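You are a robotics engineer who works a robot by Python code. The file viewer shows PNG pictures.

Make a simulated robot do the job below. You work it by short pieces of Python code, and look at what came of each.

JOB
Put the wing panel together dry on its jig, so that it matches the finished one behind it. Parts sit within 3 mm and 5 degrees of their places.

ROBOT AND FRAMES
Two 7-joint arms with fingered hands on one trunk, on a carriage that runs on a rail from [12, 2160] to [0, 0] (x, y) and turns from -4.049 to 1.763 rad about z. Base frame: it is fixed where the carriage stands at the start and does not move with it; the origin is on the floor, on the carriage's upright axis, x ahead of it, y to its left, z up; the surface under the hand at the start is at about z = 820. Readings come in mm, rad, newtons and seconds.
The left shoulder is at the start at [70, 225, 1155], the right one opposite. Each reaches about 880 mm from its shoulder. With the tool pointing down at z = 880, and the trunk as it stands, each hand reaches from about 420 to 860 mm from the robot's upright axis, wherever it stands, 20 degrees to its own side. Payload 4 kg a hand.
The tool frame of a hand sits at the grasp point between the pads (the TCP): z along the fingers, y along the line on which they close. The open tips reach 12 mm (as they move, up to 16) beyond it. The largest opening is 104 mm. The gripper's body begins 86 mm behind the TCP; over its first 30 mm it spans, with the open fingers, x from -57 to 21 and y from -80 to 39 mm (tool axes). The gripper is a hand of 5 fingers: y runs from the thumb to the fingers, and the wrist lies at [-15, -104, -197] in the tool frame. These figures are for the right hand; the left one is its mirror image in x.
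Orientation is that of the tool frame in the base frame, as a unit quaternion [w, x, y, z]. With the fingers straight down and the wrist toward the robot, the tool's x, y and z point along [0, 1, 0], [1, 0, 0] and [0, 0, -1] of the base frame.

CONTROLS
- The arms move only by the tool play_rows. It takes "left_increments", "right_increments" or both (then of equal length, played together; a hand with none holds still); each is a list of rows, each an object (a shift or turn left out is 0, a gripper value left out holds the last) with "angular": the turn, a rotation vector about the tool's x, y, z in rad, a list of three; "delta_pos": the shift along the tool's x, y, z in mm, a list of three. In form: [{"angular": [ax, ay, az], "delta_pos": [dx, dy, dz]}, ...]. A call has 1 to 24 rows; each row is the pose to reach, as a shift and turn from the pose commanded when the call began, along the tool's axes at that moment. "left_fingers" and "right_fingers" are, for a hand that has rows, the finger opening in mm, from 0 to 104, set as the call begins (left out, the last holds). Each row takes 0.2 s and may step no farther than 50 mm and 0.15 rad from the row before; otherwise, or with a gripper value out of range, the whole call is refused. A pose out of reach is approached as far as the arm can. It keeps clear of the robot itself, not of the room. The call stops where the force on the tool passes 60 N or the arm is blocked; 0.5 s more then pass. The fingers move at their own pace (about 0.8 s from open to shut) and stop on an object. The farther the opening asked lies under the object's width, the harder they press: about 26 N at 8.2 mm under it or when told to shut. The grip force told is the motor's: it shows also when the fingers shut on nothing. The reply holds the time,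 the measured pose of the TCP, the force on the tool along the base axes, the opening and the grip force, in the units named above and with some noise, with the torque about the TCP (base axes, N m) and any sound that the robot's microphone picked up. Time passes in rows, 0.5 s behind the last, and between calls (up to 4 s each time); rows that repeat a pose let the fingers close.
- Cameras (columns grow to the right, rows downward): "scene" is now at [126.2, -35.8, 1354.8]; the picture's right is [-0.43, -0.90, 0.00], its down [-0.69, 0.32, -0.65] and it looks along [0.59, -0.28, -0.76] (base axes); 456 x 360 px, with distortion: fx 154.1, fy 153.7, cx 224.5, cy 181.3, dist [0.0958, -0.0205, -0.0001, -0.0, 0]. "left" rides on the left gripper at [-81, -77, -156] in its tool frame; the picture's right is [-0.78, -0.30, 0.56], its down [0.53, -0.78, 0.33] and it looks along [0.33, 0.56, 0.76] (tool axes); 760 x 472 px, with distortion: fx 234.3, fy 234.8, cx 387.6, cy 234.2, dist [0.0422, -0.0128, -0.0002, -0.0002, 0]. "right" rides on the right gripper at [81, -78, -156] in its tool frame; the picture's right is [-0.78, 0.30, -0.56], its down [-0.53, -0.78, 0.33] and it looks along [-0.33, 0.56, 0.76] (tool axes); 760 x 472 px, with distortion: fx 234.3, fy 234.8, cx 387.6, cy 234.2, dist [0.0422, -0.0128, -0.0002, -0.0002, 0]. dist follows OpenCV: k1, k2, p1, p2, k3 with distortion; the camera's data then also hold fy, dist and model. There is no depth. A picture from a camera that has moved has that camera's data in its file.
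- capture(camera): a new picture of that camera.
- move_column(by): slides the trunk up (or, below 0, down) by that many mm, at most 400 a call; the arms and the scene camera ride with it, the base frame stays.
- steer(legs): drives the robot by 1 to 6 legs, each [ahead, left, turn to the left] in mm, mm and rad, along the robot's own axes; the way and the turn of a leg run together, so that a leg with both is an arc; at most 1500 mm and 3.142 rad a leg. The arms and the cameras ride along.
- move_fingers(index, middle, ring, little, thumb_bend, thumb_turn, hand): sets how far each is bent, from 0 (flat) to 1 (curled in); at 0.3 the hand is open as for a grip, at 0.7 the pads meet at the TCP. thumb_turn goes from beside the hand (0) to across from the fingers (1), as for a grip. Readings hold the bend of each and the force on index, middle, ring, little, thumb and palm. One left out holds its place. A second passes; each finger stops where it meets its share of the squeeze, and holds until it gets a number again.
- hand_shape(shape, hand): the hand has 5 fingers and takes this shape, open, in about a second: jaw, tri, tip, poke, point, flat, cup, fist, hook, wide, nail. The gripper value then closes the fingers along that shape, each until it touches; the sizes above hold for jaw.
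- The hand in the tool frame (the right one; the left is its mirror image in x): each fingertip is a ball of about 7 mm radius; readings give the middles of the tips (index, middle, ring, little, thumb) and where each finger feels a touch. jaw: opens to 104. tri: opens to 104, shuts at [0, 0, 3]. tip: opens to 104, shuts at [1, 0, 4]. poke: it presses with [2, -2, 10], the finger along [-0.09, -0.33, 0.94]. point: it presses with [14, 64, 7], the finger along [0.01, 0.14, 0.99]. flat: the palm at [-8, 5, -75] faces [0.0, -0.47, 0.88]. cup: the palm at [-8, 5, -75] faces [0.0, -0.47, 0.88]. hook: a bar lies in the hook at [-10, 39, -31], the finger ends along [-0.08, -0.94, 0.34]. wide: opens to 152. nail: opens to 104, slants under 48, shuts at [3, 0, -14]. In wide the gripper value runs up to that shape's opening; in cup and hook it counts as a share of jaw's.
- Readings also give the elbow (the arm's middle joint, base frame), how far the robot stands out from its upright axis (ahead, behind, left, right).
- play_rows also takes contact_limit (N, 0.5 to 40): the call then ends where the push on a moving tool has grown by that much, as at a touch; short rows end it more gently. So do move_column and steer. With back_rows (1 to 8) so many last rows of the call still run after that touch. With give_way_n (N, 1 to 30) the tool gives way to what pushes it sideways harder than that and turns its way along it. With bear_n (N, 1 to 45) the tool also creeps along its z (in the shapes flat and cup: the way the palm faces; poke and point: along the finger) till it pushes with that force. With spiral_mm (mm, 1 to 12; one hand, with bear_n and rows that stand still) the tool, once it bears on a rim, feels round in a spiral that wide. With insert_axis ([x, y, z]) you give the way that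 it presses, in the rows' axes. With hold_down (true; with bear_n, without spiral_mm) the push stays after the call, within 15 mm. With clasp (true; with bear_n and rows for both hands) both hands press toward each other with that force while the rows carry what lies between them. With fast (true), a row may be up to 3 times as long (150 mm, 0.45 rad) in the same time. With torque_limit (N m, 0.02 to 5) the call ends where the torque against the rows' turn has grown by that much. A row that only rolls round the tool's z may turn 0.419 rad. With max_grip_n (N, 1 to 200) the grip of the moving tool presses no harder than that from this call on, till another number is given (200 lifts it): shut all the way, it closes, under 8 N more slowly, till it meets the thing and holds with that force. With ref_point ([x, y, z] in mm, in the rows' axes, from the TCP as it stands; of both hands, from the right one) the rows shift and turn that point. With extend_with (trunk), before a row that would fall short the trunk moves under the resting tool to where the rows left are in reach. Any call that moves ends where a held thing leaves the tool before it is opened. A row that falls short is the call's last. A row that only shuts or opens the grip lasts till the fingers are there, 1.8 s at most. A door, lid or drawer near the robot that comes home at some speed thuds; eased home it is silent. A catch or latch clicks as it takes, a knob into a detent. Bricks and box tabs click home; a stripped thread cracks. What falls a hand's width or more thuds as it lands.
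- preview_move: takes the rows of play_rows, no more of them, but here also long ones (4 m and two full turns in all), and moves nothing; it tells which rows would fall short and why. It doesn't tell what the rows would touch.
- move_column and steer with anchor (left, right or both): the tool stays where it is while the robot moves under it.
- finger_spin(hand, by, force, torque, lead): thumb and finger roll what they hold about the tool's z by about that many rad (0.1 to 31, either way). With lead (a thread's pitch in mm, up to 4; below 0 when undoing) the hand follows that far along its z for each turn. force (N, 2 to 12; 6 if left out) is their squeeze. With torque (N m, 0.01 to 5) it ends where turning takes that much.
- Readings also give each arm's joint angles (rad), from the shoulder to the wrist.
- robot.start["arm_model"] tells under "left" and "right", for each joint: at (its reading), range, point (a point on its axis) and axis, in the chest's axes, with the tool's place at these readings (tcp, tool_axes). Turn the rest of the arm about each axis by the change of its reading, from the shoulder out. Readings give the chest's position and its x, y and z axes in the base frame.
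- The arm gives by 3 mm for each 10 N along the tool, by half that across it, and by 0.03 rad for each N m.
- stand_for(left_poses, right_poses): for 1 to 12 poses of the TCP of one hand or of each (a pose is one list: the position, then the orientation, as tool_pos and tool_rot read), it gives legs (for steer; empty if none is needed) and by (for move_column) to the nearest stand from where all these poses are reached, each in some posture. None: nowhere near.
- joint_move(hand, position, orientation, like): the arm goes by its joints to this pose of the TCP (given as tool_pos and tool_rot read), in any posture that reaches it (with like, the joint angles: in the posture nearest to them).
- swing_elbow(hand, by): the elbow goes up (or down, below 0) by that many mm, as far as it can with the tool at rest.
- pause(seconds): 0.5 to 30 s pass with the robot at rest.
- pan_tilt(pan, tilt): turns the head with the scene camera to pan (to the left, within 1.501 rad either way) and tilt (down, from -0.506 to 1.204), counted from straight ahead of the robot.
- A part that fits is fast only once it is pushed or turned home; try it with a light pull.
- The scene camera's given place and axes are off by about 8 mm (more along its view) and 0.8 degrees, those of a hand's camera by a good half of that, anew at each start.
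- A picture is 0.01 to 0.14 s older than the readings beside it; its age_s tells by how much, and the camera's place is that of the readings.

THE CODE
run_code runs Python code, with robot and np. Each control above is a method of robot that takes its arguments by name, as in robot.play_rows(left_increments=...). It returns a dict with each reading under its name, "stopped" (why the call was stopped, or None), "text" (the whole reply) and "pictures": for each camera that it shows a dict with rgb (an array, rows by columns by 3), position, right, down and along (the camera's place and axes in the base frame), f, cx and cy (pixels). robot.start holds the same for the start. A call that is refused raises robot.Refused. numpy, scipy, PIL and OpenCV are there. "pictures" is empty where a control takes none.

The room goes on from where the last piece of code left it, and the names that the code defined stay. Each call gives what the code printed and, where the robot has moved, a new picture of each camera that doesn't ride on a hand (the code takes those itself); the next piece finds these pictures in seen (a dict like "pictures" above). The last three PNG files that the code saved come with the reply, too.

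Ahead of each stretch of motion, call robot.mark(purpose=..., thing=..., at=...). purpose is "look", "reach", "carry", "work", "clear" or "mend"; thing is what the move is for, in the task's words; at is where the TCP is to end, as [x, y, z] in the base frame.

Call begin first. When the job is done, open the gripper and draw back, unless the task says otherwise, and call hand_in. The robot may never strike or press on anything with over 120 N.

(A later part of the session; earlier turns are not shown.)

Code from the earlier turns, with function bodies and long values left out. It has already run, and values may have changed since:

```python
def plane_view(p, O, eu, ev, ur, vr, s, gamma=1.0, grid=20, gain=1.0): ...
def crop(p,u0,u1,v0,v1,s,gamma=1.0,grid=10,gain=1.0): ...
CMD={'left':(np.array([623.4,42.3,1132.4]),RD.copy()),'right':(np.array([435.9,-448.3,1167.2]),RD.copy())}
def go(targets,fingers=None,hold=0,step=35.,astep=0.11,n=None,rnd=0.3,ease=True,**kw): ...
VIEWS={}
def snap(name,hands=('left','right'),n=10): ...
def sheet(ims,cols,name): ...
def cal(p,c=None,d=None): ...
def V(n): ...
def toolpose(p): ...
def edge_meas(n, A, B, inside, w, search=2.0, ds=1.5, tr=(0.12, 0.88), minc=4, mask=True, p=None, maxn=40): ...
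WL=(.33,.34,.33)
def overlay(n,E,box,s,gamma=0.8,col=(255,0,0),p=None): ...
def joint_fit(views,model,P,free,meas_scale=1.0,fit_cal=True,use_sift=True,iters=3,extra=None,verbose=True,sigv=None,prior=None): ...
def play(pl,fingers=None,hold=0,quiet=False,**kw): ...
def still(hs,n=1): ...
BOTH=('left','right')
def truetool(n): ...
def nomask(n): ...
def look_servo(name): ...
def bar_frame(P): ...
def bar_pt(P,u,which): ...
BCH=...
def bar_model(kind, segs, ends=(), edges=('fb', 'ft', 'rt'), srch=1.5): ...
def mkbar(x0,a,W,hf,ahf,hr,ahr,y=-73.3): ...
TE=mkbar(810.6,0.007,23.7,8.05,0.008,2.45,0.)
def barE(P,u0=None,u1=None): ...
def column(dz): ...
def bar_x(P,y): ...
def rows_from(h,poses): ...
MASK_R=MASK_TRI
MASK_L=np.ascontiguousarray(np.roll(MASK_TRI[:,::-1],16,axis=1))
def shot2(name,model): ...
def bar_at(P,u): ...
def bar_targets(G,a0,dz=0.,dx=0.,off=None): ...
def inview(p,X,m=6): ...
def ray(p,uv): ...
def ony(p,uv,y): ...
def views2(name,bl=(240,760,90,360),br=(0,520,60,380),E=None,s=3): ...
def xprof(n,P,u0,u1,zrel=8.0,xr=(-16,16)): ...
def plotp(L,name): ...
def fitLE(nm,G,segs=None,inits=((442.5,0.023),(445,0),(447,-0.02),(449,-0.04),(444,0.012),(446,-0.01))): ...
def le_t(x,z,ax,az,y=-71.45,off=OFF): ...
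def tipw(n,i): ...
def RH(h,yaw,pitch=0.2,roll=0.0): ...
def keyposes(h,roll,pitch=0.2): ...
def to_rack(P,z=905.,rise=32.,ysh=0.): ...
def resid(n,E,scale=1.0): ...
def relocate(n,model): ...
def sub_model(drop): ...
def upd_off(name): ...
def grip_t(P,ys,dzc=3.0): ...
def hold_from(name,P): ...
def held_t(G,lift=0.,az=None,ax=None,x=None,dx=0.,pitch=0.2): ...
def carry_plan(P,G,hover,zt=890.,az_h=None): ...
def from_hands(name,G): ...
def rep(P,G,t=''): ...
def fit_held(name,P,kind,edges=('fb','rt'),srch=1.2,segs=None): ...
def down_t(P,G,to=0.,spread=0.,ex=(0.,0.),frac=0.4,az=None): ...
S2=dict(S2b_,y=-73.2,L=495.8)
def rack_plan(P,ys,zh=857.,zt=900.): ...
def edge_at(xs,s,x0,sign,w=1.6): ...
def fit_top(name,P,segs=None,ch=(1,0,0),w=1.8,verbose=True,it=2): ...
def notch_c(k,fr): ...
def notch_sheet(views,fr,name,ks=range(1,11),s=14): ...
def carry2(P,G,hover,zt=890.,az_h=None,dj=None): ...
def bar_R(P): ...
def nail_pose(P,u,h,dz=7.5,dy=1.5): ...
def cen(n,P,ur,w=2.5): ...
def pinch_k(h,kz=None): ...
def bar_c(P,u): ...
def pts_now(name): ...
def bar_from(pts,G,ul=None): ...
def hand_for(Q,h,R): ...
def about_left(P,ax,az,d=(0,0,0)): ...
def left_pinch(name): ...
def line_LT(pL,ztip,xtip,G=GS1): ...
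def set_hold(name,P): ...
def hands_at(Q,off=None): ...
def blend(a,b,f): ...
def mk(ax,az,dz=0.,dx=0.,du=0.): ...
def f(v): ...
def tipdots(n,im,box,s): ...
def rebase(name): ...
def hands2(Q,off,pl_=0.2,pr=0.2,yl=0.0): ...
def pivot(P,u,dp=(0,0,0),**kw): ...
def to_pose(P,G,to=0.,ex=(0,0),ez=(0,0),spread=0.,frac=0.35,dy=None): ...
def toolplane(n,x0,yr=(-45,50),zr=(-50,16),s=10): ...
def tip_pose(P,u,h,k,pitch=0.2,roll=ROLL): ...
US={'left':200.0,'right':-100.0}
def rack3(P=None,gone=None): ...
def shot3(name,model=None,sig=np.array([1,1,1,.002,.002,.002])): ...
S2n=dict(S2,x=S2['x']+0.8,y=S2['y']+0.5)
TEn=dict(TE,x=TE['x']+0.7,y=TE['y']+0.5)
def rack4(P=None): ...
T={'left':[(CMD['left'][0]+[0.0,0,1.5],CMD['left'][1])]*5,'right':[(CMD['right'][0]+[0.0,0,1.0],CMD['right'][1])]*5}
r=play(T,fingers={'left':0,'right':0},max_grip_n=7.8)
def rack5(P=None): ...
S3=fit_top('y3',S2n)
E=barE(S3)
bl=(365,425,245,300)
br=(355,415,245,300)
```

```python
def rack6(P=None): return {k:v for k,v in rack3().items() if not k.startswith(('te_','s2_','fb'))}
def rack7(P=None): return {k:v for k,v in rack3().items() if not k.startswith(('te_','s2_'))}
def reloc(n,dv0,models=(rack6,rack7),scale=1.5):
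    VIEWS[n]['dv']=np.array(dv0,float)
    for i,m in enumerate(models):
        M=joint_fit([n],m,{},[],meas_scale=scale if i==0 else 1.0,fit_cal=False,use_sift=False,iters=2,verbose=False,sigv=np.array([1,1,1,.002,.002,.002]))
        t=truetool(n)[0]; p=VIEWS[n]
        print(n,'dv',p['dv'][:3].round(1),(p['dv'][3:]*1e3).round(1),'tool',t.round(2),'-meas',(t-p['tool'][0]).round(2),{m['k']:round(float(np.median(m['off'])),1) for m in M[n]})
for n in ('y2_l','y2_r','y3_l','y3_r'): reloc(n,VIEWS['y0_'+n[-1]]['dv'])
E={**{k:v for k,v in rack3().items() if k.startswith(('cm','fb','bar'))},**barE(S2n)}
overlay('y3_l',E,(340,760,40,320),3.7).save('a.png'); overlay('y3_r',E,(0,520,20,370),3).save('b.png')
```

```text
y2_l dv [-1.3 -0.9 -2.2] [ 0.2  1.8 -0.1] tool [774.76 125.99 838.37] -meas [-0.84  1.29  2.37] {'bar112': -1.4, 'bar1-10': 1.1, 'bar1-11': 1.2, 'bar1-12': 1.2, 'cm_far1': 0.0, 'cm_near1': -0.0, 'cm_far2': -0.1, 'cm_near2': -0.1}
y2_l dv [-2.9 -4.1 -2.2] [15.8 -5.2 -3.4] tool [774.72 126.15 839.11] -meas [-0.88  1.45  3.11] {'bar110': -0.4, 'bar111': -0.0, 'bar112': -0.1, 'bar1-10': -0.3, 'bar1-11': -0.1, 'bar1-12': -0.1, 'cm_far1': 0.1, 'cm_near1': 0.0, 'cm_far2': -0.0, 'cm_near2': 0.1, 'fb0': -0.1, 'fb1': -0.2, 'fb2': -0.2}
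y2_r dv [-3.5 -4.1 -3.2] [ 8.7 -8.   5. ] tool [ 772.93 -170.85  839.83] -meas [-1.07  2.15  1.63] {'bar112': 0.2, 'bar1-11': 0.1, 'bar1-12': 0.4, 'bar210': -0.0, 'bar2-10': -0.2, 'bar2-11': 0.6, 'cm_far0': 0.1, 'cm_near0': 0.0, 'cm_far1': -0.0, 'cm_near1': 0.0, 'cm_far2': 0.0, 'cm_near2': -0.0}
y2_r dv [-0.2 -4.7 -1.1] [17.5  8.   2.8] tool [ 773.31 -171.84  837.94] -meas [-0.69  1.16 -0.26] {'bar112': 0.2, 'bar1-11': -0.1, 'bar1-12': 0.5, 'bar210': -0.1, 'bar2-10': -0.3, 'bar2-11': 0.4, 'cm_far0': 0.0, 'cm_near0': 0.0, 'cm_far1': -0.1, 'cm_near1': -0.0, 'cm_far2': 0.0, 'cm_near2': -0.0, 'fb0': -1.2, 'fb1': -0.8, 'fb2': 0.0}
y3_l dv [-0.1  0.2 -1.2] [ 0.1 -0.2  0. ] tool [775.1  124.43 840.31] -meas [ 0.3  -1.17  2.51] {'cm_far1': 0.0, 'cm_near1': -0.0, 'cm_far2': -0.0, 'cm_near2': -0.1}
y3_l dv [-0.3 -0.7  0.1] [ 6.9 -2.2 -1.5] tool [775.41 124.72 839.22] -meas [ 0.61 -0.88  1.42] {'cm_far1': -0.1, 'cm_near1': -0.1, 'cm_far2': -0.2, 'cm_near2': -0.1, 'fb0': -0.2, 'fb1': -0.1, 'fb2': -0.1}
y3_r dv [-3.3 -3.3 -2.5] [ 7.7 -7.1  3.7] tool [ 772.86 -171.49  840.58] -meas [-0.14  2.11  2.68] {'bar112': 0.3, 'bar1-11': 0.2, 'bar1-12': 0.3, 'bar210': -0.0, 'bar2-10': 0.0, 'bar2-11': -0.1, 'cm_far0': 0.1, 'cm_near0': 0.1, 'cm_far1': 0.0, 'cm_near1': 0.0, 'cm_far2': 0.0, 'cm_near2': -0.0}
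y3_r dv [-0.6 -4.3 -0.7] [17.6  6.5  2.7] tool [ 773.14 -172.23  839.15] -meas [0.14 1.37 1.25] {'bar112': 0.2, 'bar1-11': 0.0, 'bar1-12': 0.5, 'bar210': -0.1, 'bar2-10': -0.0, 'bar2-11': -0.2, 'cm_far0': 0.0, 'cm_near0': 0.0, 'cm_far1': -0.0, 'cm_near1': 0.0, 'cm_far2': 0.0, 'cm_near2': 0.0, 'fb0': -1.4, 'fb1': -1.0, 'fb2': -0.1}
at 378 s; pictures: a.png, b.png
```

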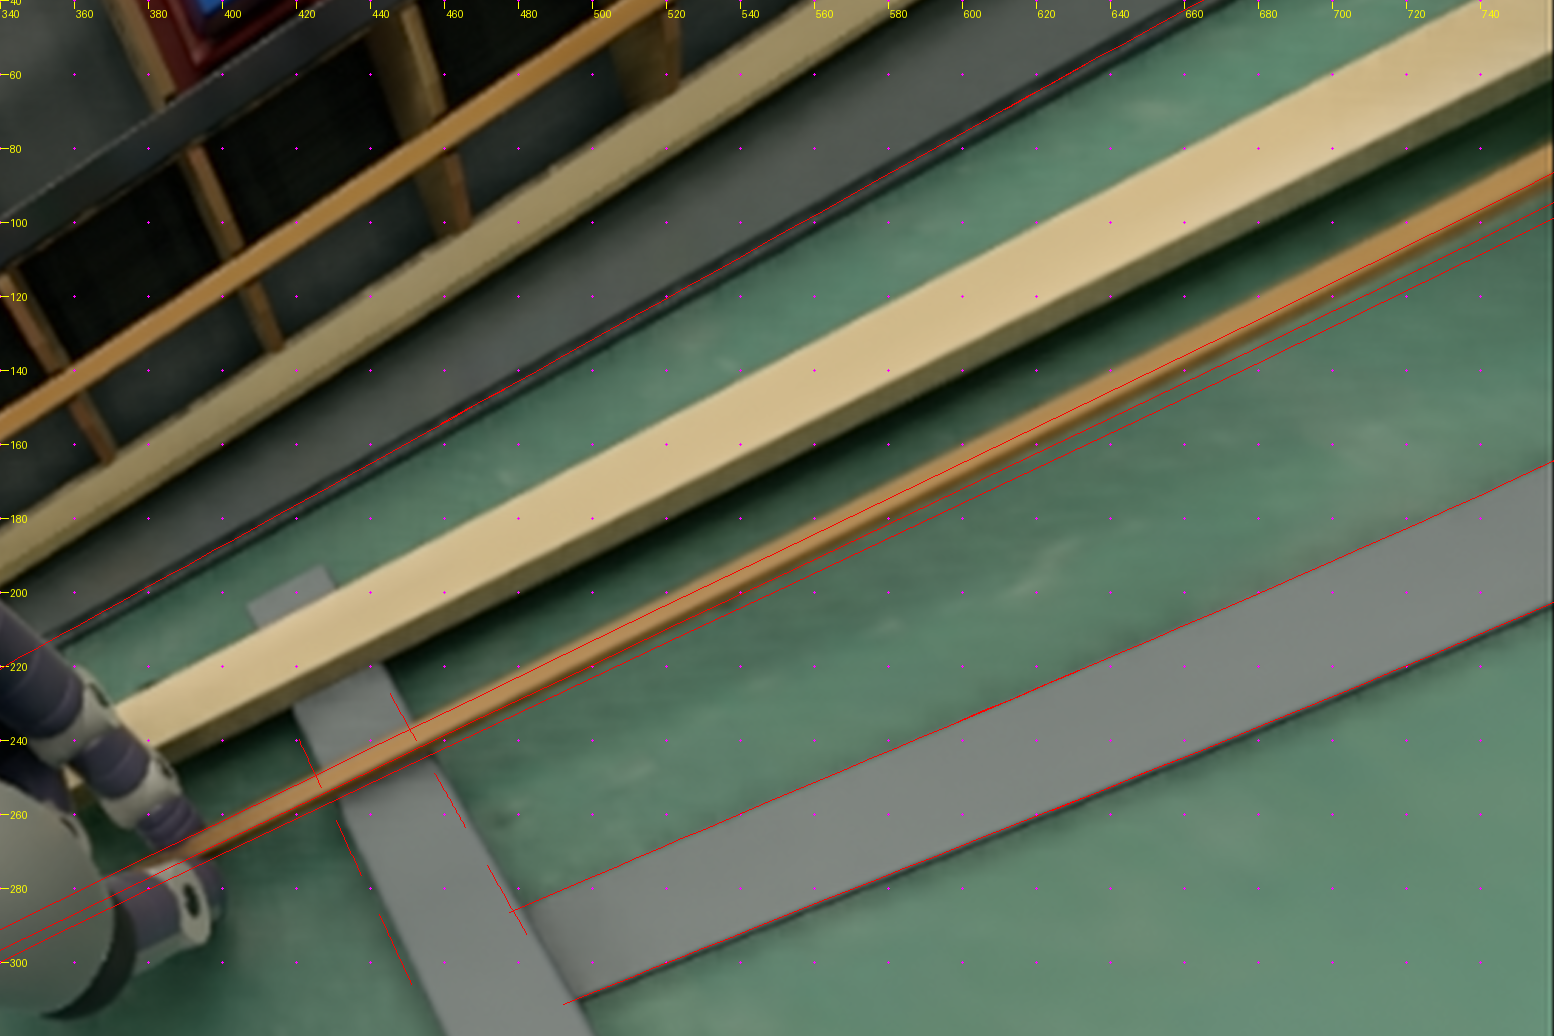

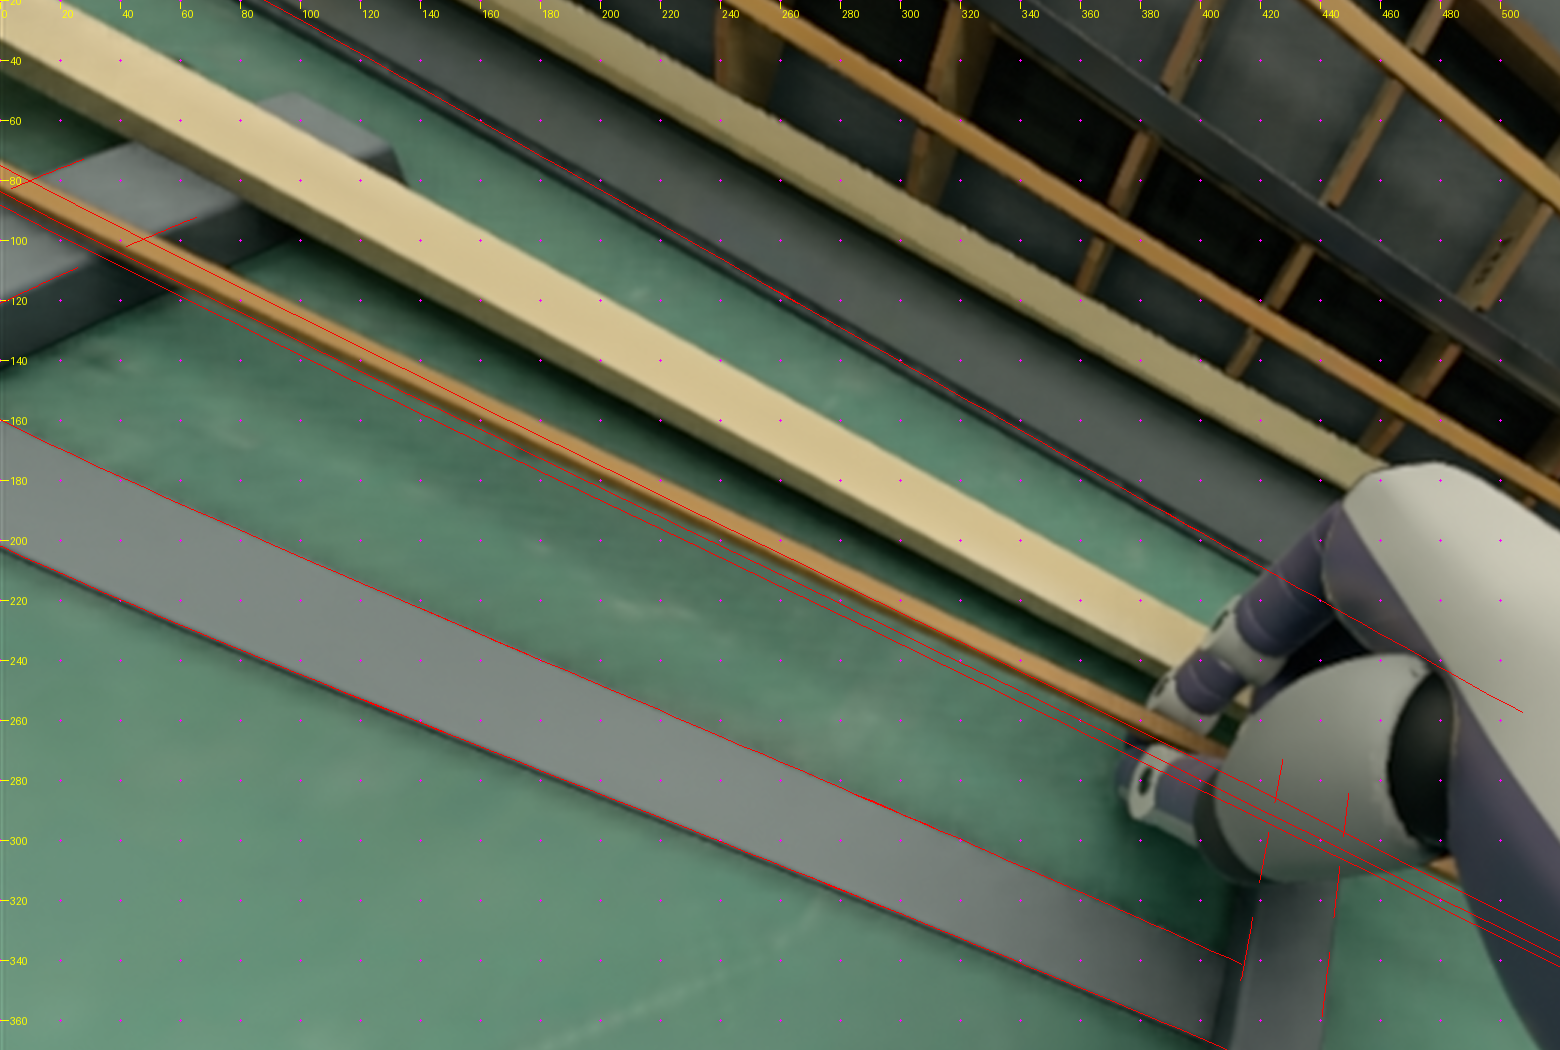

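```python
robot.mark(purpose='mend',thing='rear stringer',at=[772.8,-174.,840.5])
r=play(still(['right'],2),fingers={'right':12})
for h in BOTH: print(h,r[h+'_fingertips'][0],r[h+'_fingertips'][4],r.get(h+'_touch'))
snap('y4',BOTH); VIEWS['y4_r']['free']=MASK_R; VIEWS['y4_l']['free']=MASK_L
bl=(365,425,245,300); br=(355,415,240,295)
sheet([crop(V(n),*br,10,gamma=0.6) for n in ('y2_r','y3_r','y4_r')]+[crop(V(n),*bl,10,gamma=0.6) for n in ('y2_l','y3_l','y4_l')],3,'a.png')
sheet([crop(V(n),400,520,290,370,5,gamma=0.6) for n in ('y2_r','y3_r','y4_r')]+[crop(V(n),640,760,70,150,5,gamma=0.6) for n in ('y2_l','y3_l','y4_l')],3,'b.png')
```

```text
t 379.2 stopped: None
  right [772.9, -173.5, 838.0] cmd [ 772.8 -175.1  838.8] rot [0.003 0.005 0.002] F [0.3, -0.5, -0.1] T [-0.03, -0.03, -0.01] gap 9.6 grip 0.1 ff [0.0, 0.1, 0.0, 0.1, 0.1, 0.0]
  * left_mean force [-0.06, -0.22, -0.11]
  * left_touch [[-0.8, 4.2, 4.7], None, None, None, [0.5, -1.3, 2.2]]
  * right_mean force [-0.07, -0.21, 0.14]
left [-1.4, 8.2, 3.9] [0.4, -7.7, 3.1] [[-0.8, 4.2, 4.7], None, None, None, [0.5, -1.3, 2.2]]
right [1.4, 12.9, 4.6] [-0.3, -14.4, 2.9] None
y4 left cam in tool [ -82.5  -76.9 -156.9] cam-cmd [ -83.8  -76.9 -155.3] [0.6732 0.6711 2.5078]
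y4 right cam in tool [  80.8  -77.5 -156.1] cam-cmd [  81.6  -76.7 -155.7] [ 0.669  -0.6658 -2.5076]
at 379 s; pictures: scene, a.png, b.png
```

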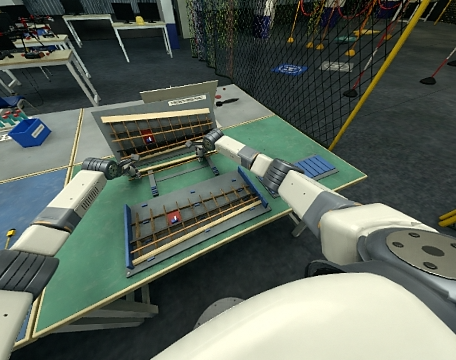

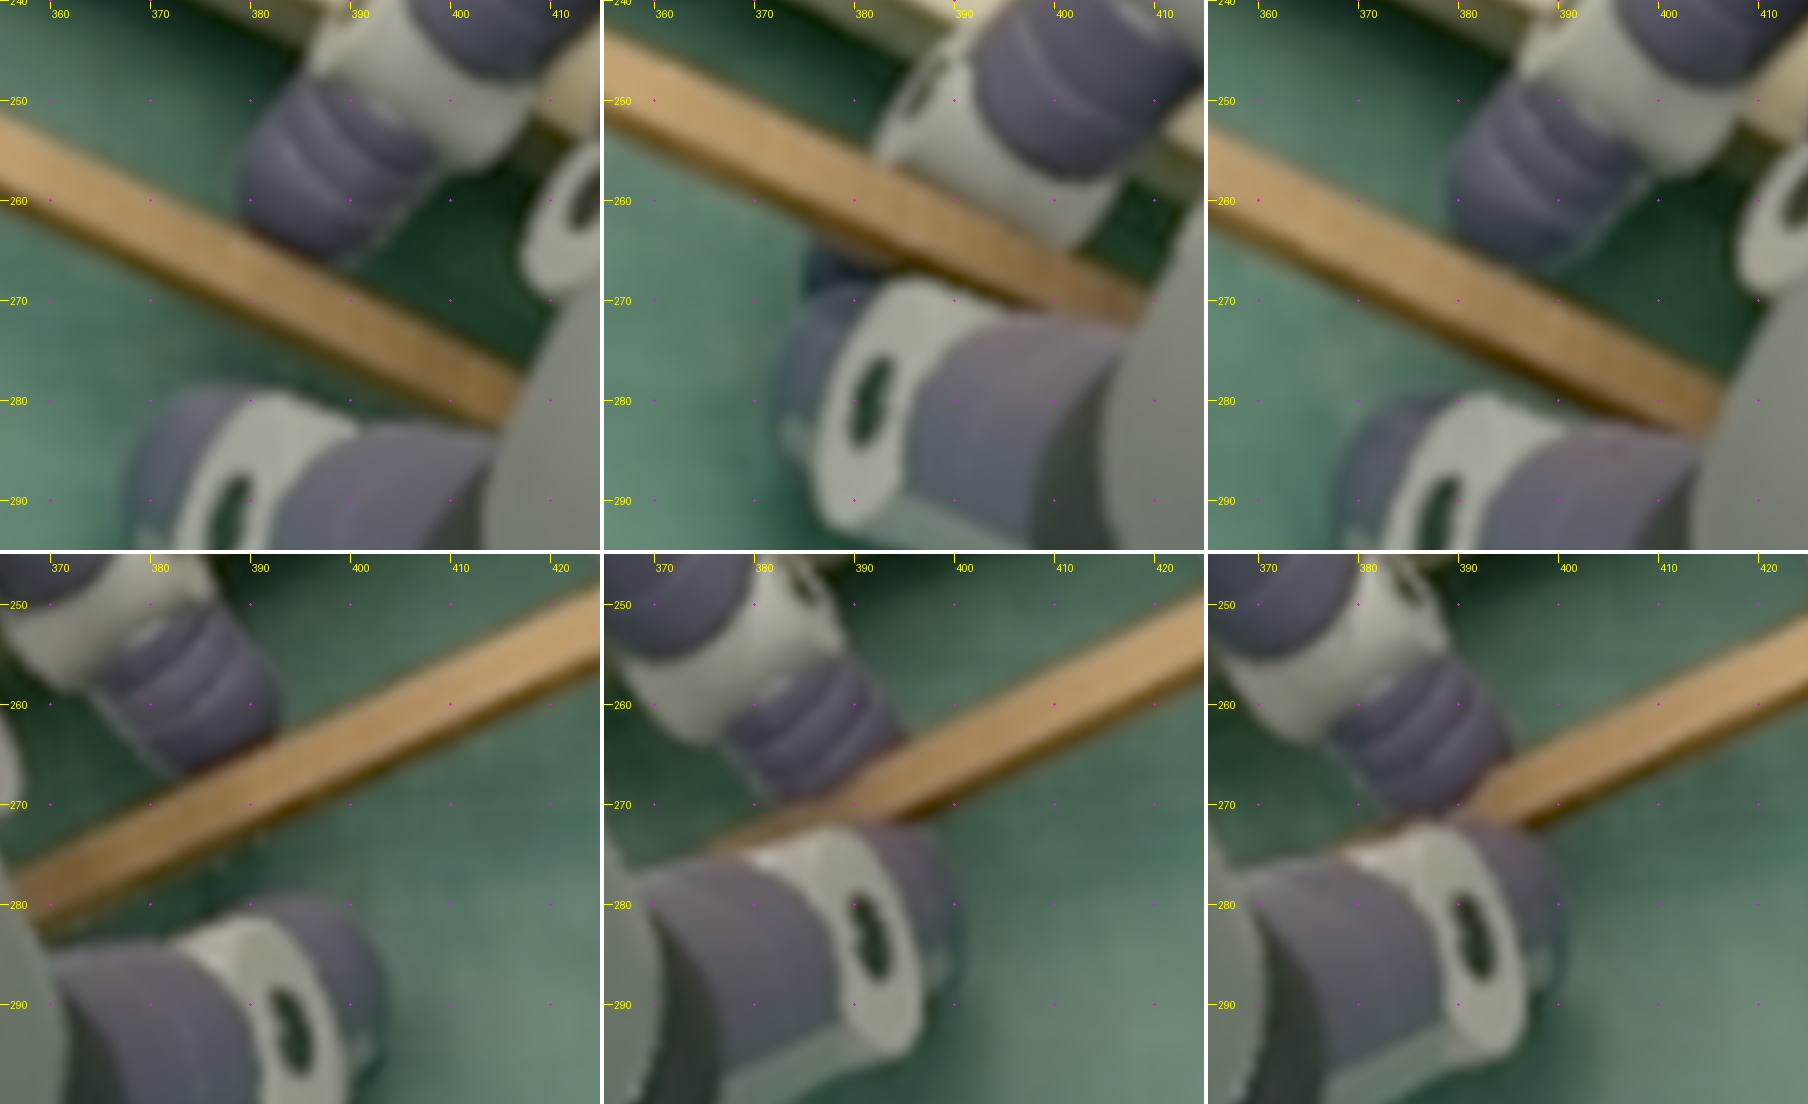

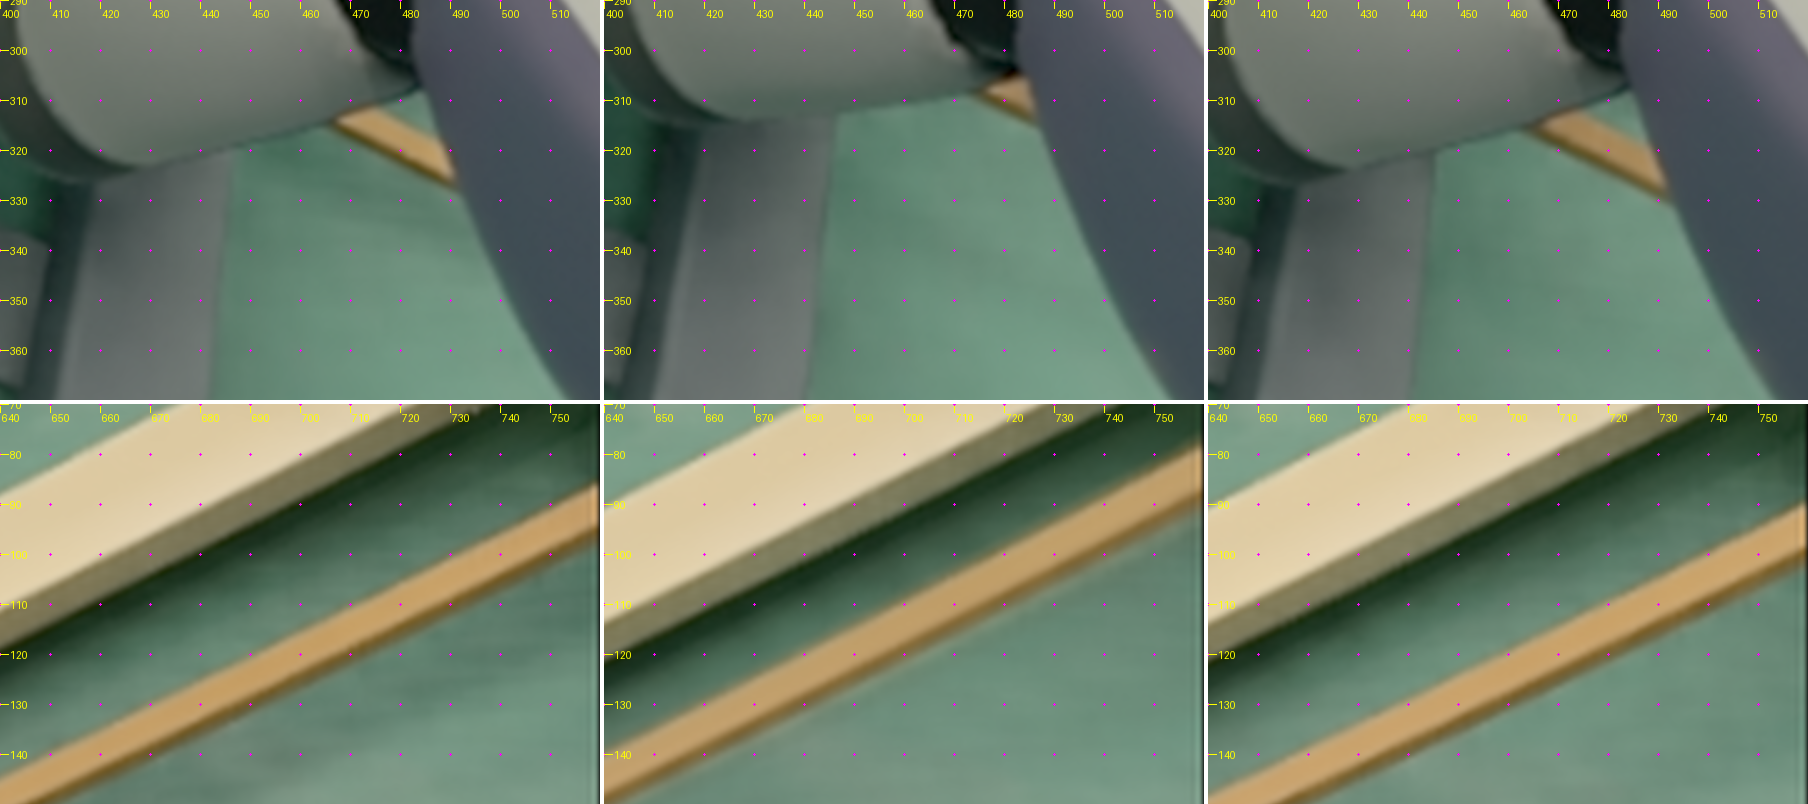

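```python
r=play(still(['right'],4),fingers={'right':1.5},max_grip_n=7.8)
for h in BOTH: print(h,r[h+'_fingertips'][0],r[h+'_fingertips'][4],r.get(h+'_touch'))
snap('y5',BOTH); VIEWS['y5_r']['free']=MASK_R; VIEWS['y5_l']['free']=MASK_L
bl=(365,425,245,300); br=(355,415,245,300)
sheet([crop(V(n),*br,10,gamma=0.6) for n in ('y5_r','q2_r','z8_r')]+[crop(V(n),*bl,10,gamma=0.6) for n in ('y5_l','q2_l','y4_l')],3,'a.png')
```

```text
t 380.8 stopped: None
  right [772.9, -173.6, 838.0] cmd [ 772.8 -175.1  838.8] rot [0.003 0.005 0.002] F [0.5, -0.6, -0.3] T [-0.03, 0.0, -0.02] gap 0.0 grip 7.6 ff [0.1, 0.0, 0.0, 0.1, 0.1, 0.0]
  * left_mean force [-0.17, 0.14, 0.1]
  * left_touch [[-0.3, 3.8, 4.1], None, None, None, [0.1, -1.0, 2.8]]
  * right_mean force [0.02, -0.04, 0.16]
left [-1.4, 8.2, 3.9] [0.4, -7.7, 3.1] [[-0.3, 3.8, 4.1], None, None, None, [0.1, -1.0, 2.8]]
right [1.4, 3.3, 4.0] [-0.2, -5.9, 2.8] None
y5 left cam in tool [ -82.5  -76.9 -156.8] cam-cmd [ -83.7  -76.9 -155.1] [0.6733 0.671  2.508 ]
y5 right cam in tool [  80.9  -77.4 -156.1] cam-cmd [  81.6  -76.6 -155.7] [ 0.6692 -0.6659 -2.5076]
at 381 s; pictures: scene, a.png
```

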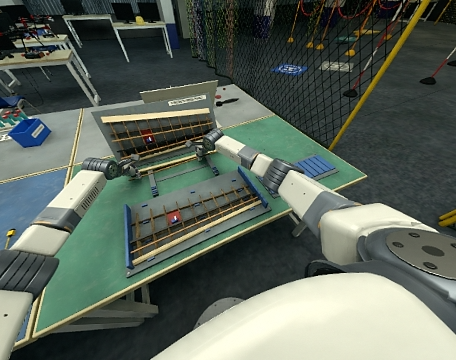

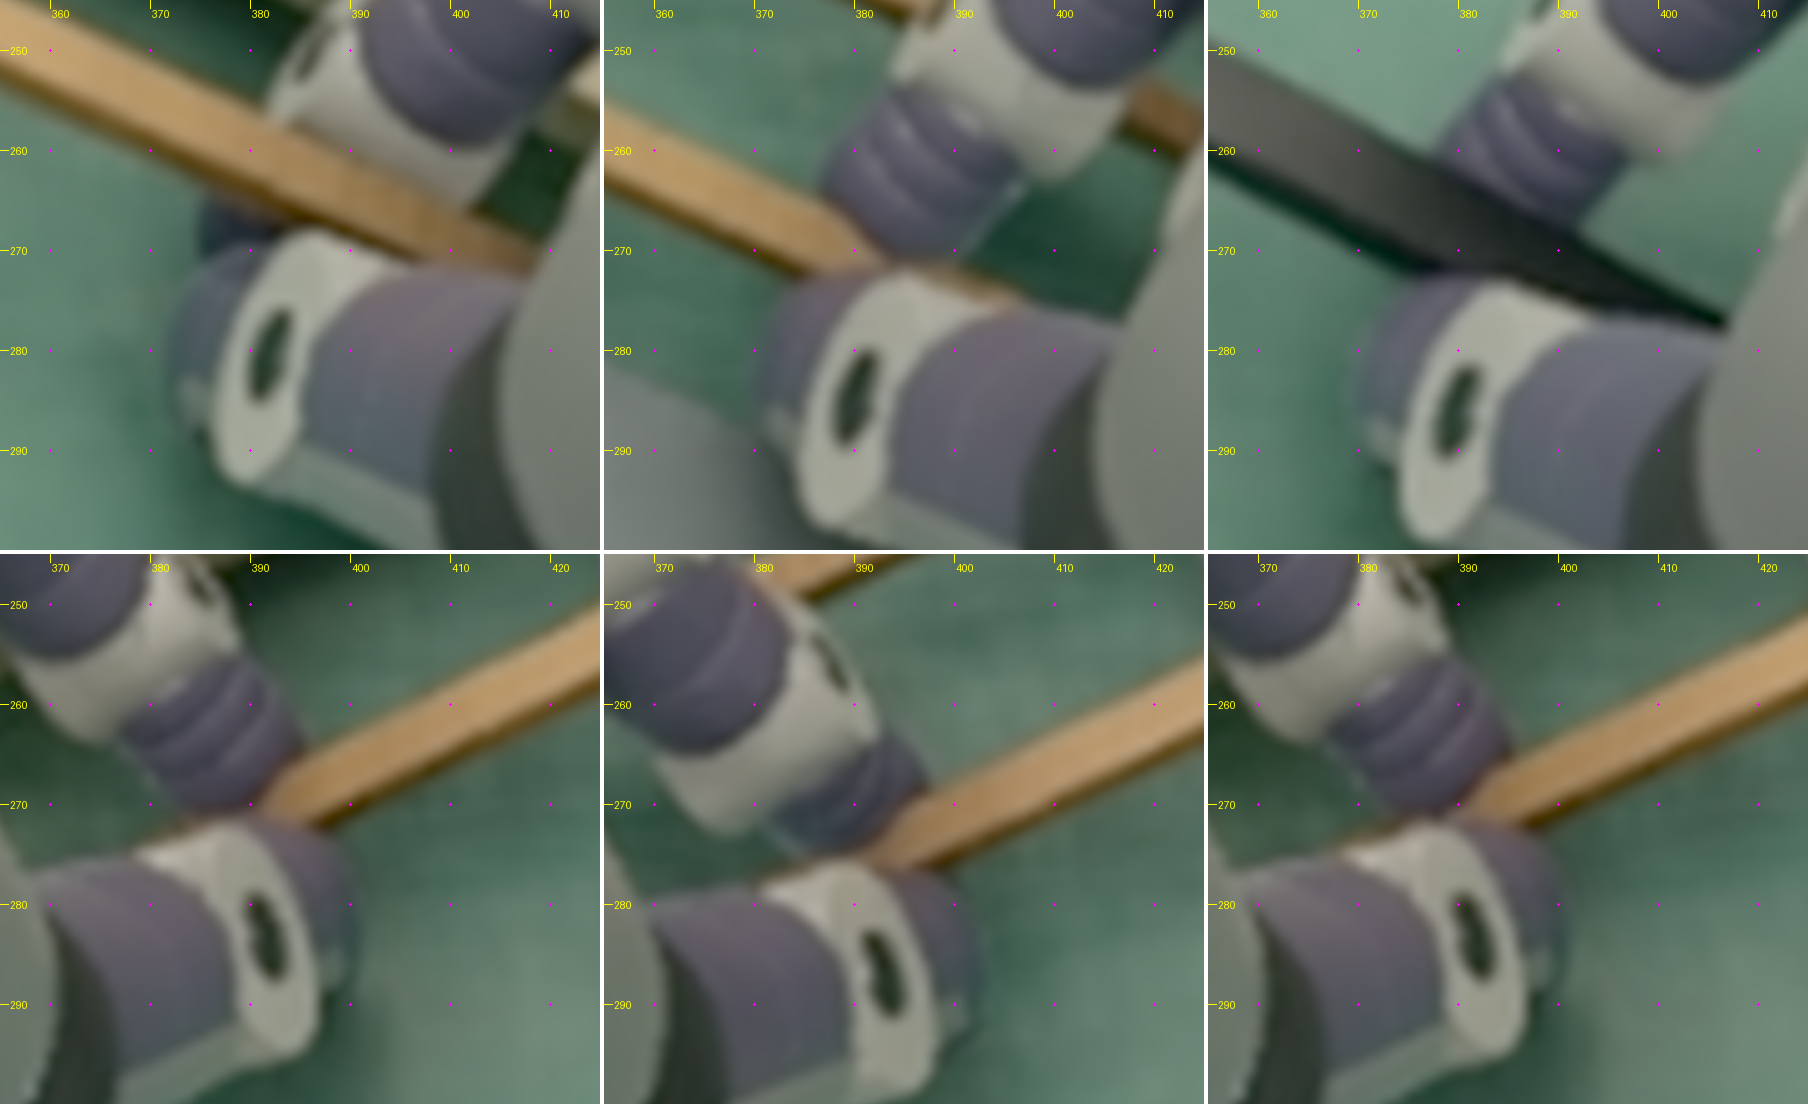

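```python
r=play({'right':[(CMD['right'][0]+[0.3,0,2.1],CMD['right'][1])]*3},fingers={'right':12})
for h in BOTH: print(h,r[h+'_fingertips'][0],r[h+'_fingertips'][4],r.get(h+'_touch'))
snap('y6',BOTH); VIEWS['y6_r']['free']=MASK_R; VIEWS['y6_l']['free']=MASK_L
def colc(n,us,v0,v1,ch=(1,-.7,0)):
    im=VIEWS[n]['rgb'].astype(float)@np.array(ch,float); out=[]
    for u in us:
        s=im[v0:v1,u-1:u+2].mean(1); b=np.median(np.r_[s[:3],s[-3:]]); w=np.clip(s-b-0.15*(s.max()-b),0,None); out.append(round(float((w*np.arange(v0,v1)).sum()/w.sum()),2))
    return out
for n in ('q1_r','q2_r','y2_r','y4_r','y6_r'): print(n,colc(n,[356,362],246,274))
for n in ('q2_l','y2_l','y3_l','y4_l','y5_l','y6_l'): print(n,colc(n,[406,412],250,278))
for n in ('y4_r','y6_r'): reloc(n,VIEWS['y3_r']['dv'],models=(rack6,))
sheet([crop(V(n),*br,10,gamma=0.6) for n in ('y4_r','y6_r','q1_r')]+[crop(V(n),*bl,10,gamma=0.6) for n in ('y5_l','y6_l','q1_l')],3,'a.png')
```

```text
t 381.8 stopped: None
  right [773.4, -174.7, 841.1] cmd [ 773.1 -175.1  840.9] rot [0.003 0.005 0.002] F [0.6, -1.6, -0.7] T [0.02, 0.01, 0.0] gap 12.1 grip 0.1 ff [0.0, 0.0, 0.1, 0.1, 0.0, 0.1]
  * left_mean force [0.04, -0.18, 0.51]
  * left_touch [[-0.4, 3.4, 4.3], None, None, None, [0.0, -0.2, 2.8]]
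  * right_mean force [-0.34, -0.11, -0.01]
left [-1.4, 8.2, 3.9] [0.4, -7.7, 3.1] [[-0.4, 3.4, 4.3], None, None, None, [0.0, -0.2, 2.8]]
right [1.3, 13.2, 4.1] [0.3, -14.7, 2.7] None
y6 left cam in tool [ -82.5  -76.9 -156.9] cam-cmd [ -83.8  -76.9 -155.3] [0.6732 0.6711 2.5079]
y6 right cam in tool [  83.2  -76.7 -154.9] cam-cmd [  83.1  -75.5 -155.7] [ 0.6687 -0.666  -2.5072]
q1_r [259.91, 262.88]
q2_r [259.52, 262.34]
y2_r [255.66, 258.68]
y4_r [257.41, 260.4]
y6_r [259.1, 262.1]
q2_l [268.3, 265.32]
y2_l [260.87, 258.01]
y3_l [262.14, 259.13]
y4_l [263.93, 261.04]
y5_l [263.46, 260.4]
y6_l [263.94, 261.01]
y4_r dv [-3.5 -3.1 -2.4] [ 6.5 -7.4  3.6] tool [ 772.85 -171.34  840.46] -meas [-0.05  2.16  2.46] {'bar112': 0.3, 'bar1-11': 0.2, 'bar1-12': 0.4, 'bar210': 0.1, 'bar2-10': -0.0, 'cm_far0': 0.0, 'cm_near0': 0.0, 'cm_far1': -0.0, 'cm_near1': 0.0, 'cm_far2': 0.0, 'cm_near2': -0.0}
y6_r dv [-2.4 -1.4 -2.5] [ 8.3 -6.2  3.4] tool [ 772.89 -171.57  842.4 ] -meas [-0.51  3.13  1.3 ] {'bar112': 1.2, 'bar1-11': -1.0, 'bar1-12': -0.2, 'bar210': -0.0, 'bar2-10': -0.0, 'cm_far0': 0.0, 'cm_near0': -0.1, 'cm_far1': 0.1, 'cm_near1': -0.2, 'cm_far2': 0.3, 'cm_near2': -0.3}
at 382 s; pictures: scene, a.png
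```

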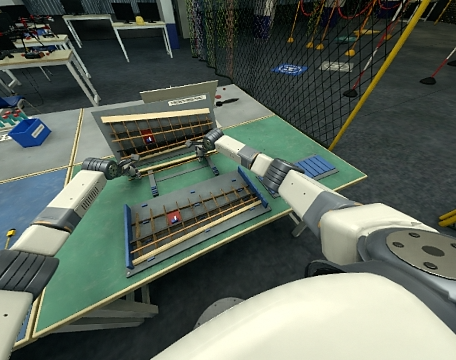

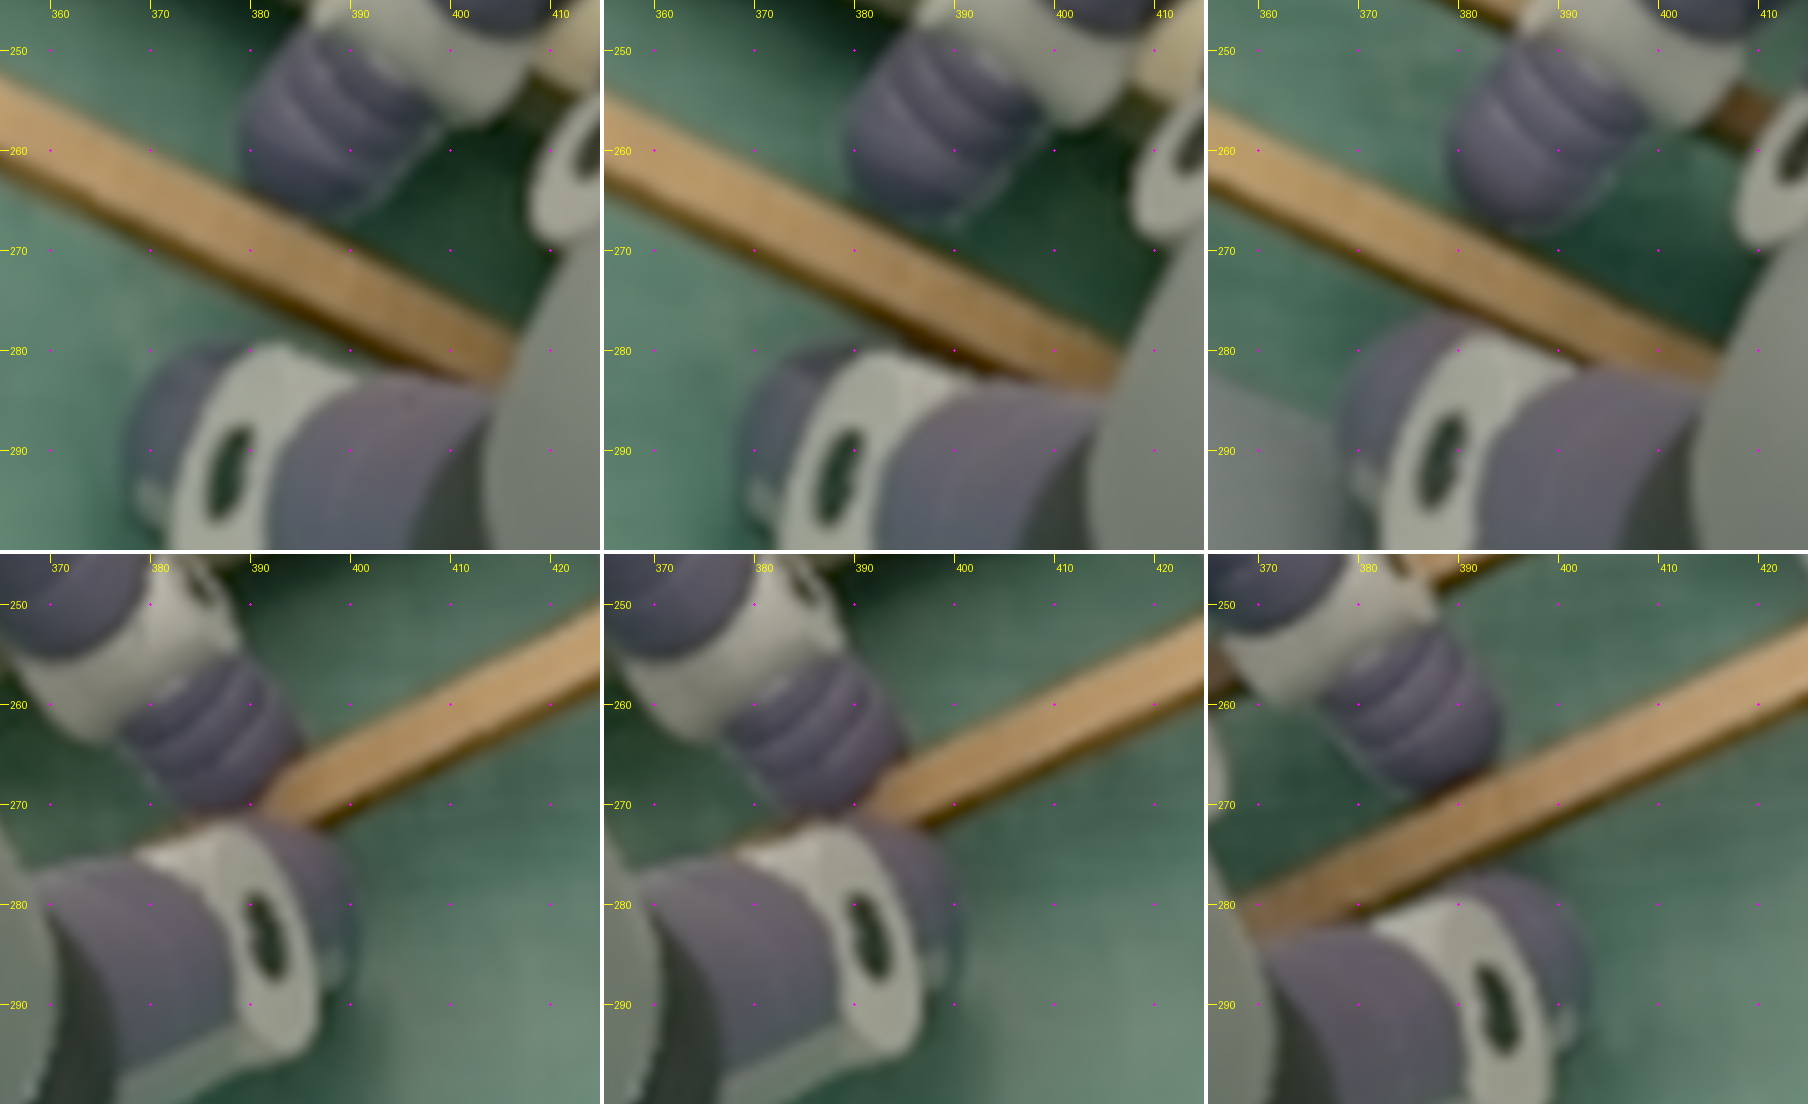

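```python
r=play({'right':[(CMD['right'][0]+[0.0,0,-0.5],CMD['right'][1])]*4},fingers={'right':0},max_grip_n=5.0)
for h in BOTH: print(h,r[h+'_fingertips'][0],r[h+'_fingertips'][4],r.get(h+'_touch'))
snap('y7',BOTH); VIEWS['y7_r']['free']=MASK_R; VIEWS['y7_l']['free']=MASK_L
print(colc('y7_r',[356,362],240,274),colc('y7_l',[406,412],250,278))
sheet([crop(V(n),*br,10,gamma=0.6) for n in ('y7_r','q2_r','z8_r')]+[crop(V(n),*bl,10,gamma=0.6) for n in ('y7_l','q2_l','y6_l')],3,'a.png')
```

```text
t 383.6 stopped: None
  right [773.4, -174.6, 841.0] cmd [ 773.1 -175.1  840.4] rot [0.003 0.005 0.002] F [-0.3, -0.2, 0.6] T [0.04, 0.02, 0.02] gap 0.1 grip 4.8 ff [0.3, 0.0, 0.0, 0.1, 0.0, 0.1]
  * left_mean force [0.05, 0.32, 0.02]
  * left_touch [[-0.6, 3.5, 5.2], None, None, None, [0.3, -1.0, 2.6]]
  * right_mean force [-0.2, 0.08, -0.18]
left [-1.4, 8.2, 3.9] [0.4, -7.7, 3.1] [[-0.6, 3.5, 5.2], None, None, None, [0.3, -1.0, 2.6]]
right [2.4, 4.5, 3.7] [-0.4, -6.9, 1.9] None
y7 left cam in tool [ -82.5  -76.9 -156.9] cam-cmd [ -83.7  -76.9 -155.1] [0.6734 0.671  2.508 ]
y7 right cam in tool [  83.1  -76.6 -155. ] cam-cmd [  83.2  -75.5 -156.2] [ 0.6687 -0.6659 -2.5073]
[250.92, 253.83] [263.56, 260.47]
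at 384 s; pictures: scene, a.png
```

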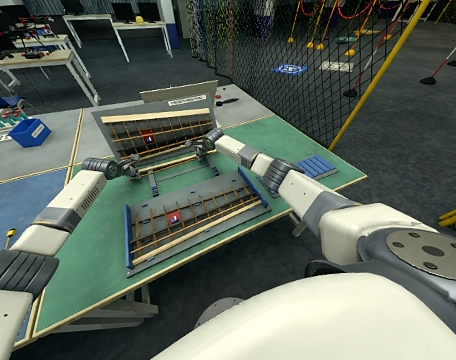

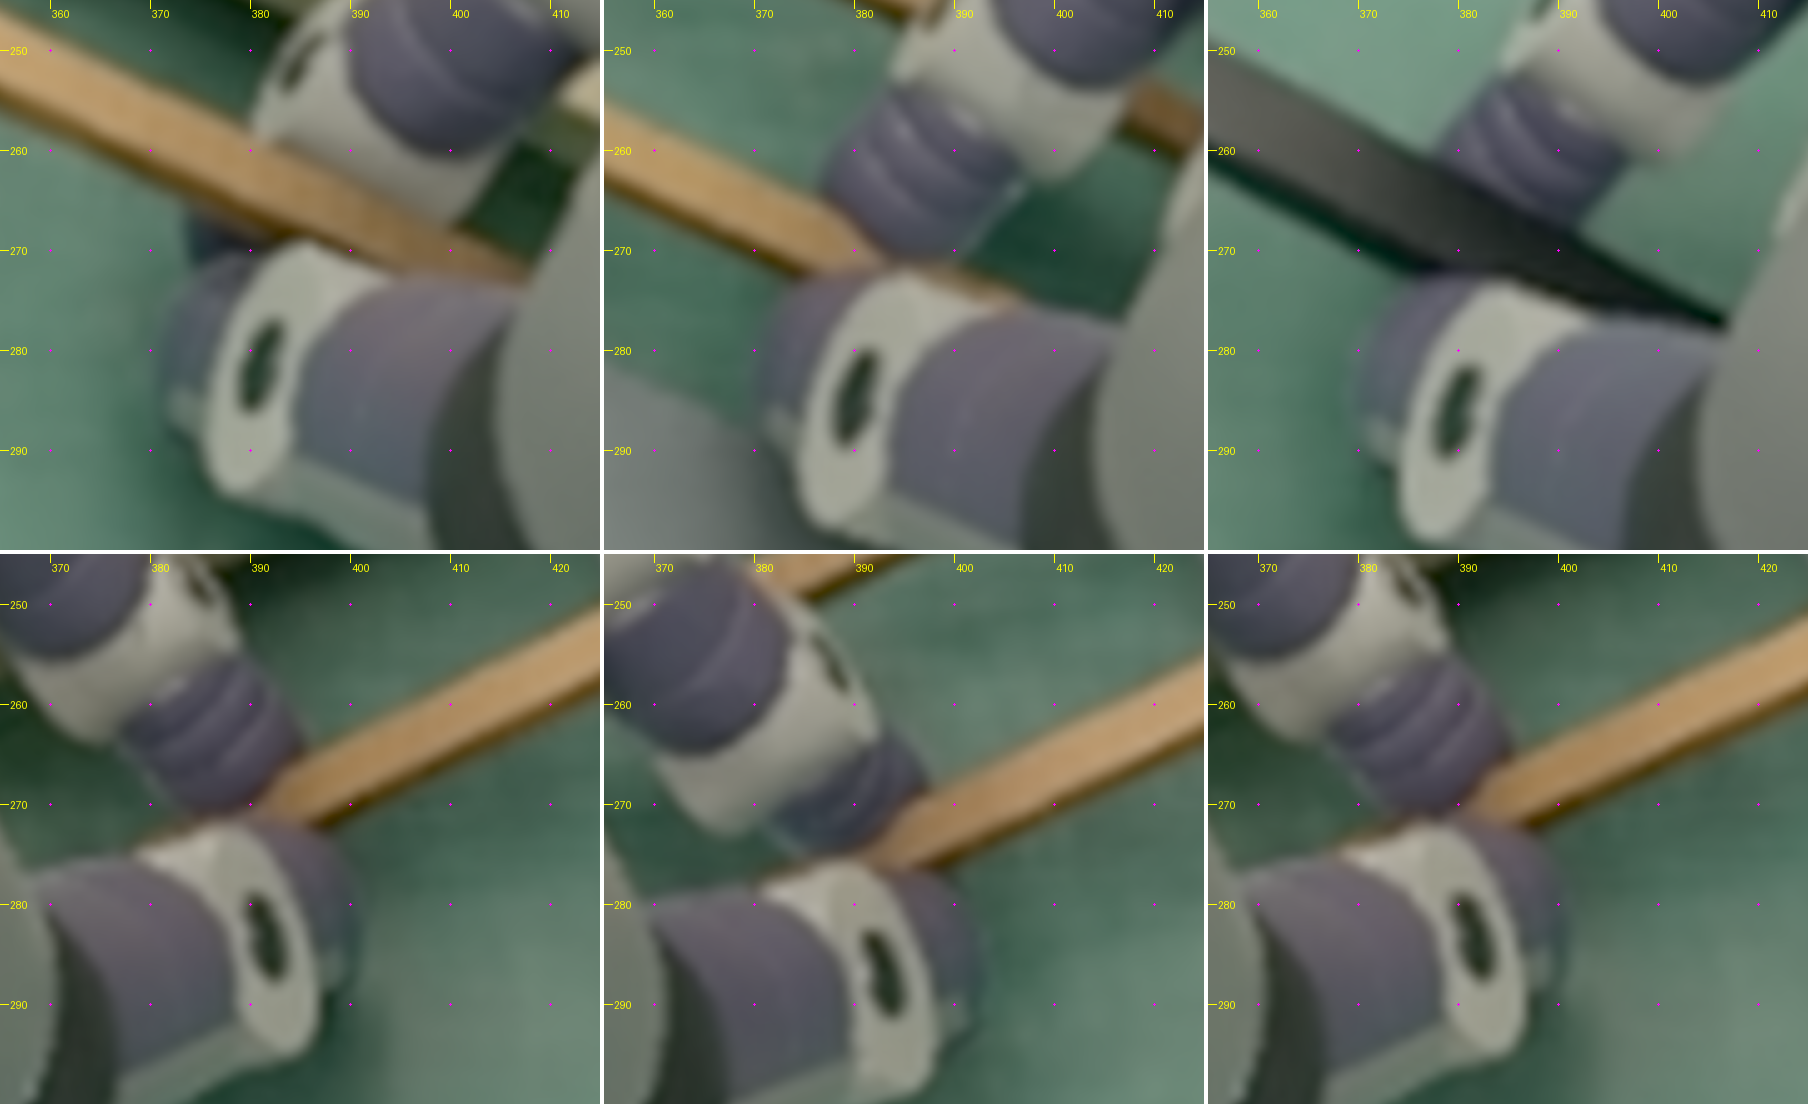

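```python
r=play(still(['right'],2),max_grip_n=1.5)
for h in BOTH: print(h,r[h+'_fingertips'][0],r[h+'_fingertips'][4],r.get(h+'_touch'))
snap('y8',BOTH); VIEWS['y8_r']['free']=MASK_R; VIEWS['y8_l']['free']=MASK_L
print(colc('y8_r',[356,362],240,274),colc('y8_l',[406,412],250,278))
sheet([crop(V(n),*br,12,gamma=0.6) for n in ('y7_r','y8_r')],2,'a.png')
def toolplane2(n,x0,yr=(-30,35),zr=(-35,16),s=12):
    t,R=toolpose(cal(VIEWS[n],None,np.zeros(6))) if False else truetool(n)
    return plane_view(V(n),t+R[:,0]*x0,R[:,1],R[:,2],yr,zr,s,gamma=0.6,grid=5)
sheet([toolplane2('y8_r',1.5),toolplane2('y8_r',10.)],2,'b.png')
```

```text
t 384.5 stopped: None
  right [773.4, -174.6, 841.0] cmd [ 773.1 -175.1  840.4] rot [0.003 0.005 0.002] F [-0.3, -0.6, -0.2] T [-0.03, 0.01, 0.0] gap 0.1 grip 2.0 ff [0.2, 0.1, 0.1, 0.1, 0.0, 0.0]
  * left_mean force [-0.47, -0.15, -0.03]
  * left_touch [[-1.4, 3.2, 3.6], None, None, None, [-1.3, -1.6, 3.0]]
  * right_mean force [-0.02, 0.01, -0.07]
left [-1.4, 8.2, 3.9] [-0.9, -7.2, 3.3] [[-1.4, 3.2, 3.6], None, None, None, [-1.3, -1.6, 3.0]]
right [1.0, 2.9, 4.4] [0.0, -8.1, 3.3] None
y8 left cam in tool [ -82.5  -76.9 -156.9] cam-cmd [ -83.7  -76.9 -155.1] [0.6732 0.6709 2.5078]
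y8 right cam in tool [  83.1  -76.7 -154.9] cam-cmd [  83.1  -75.5 -156.1] [ 0.6686 -0.6659 -2.5073]
[251.96, 254.76] [263.89, 260.8]
at 385 s; pictures: scene, a.png, b.png
```

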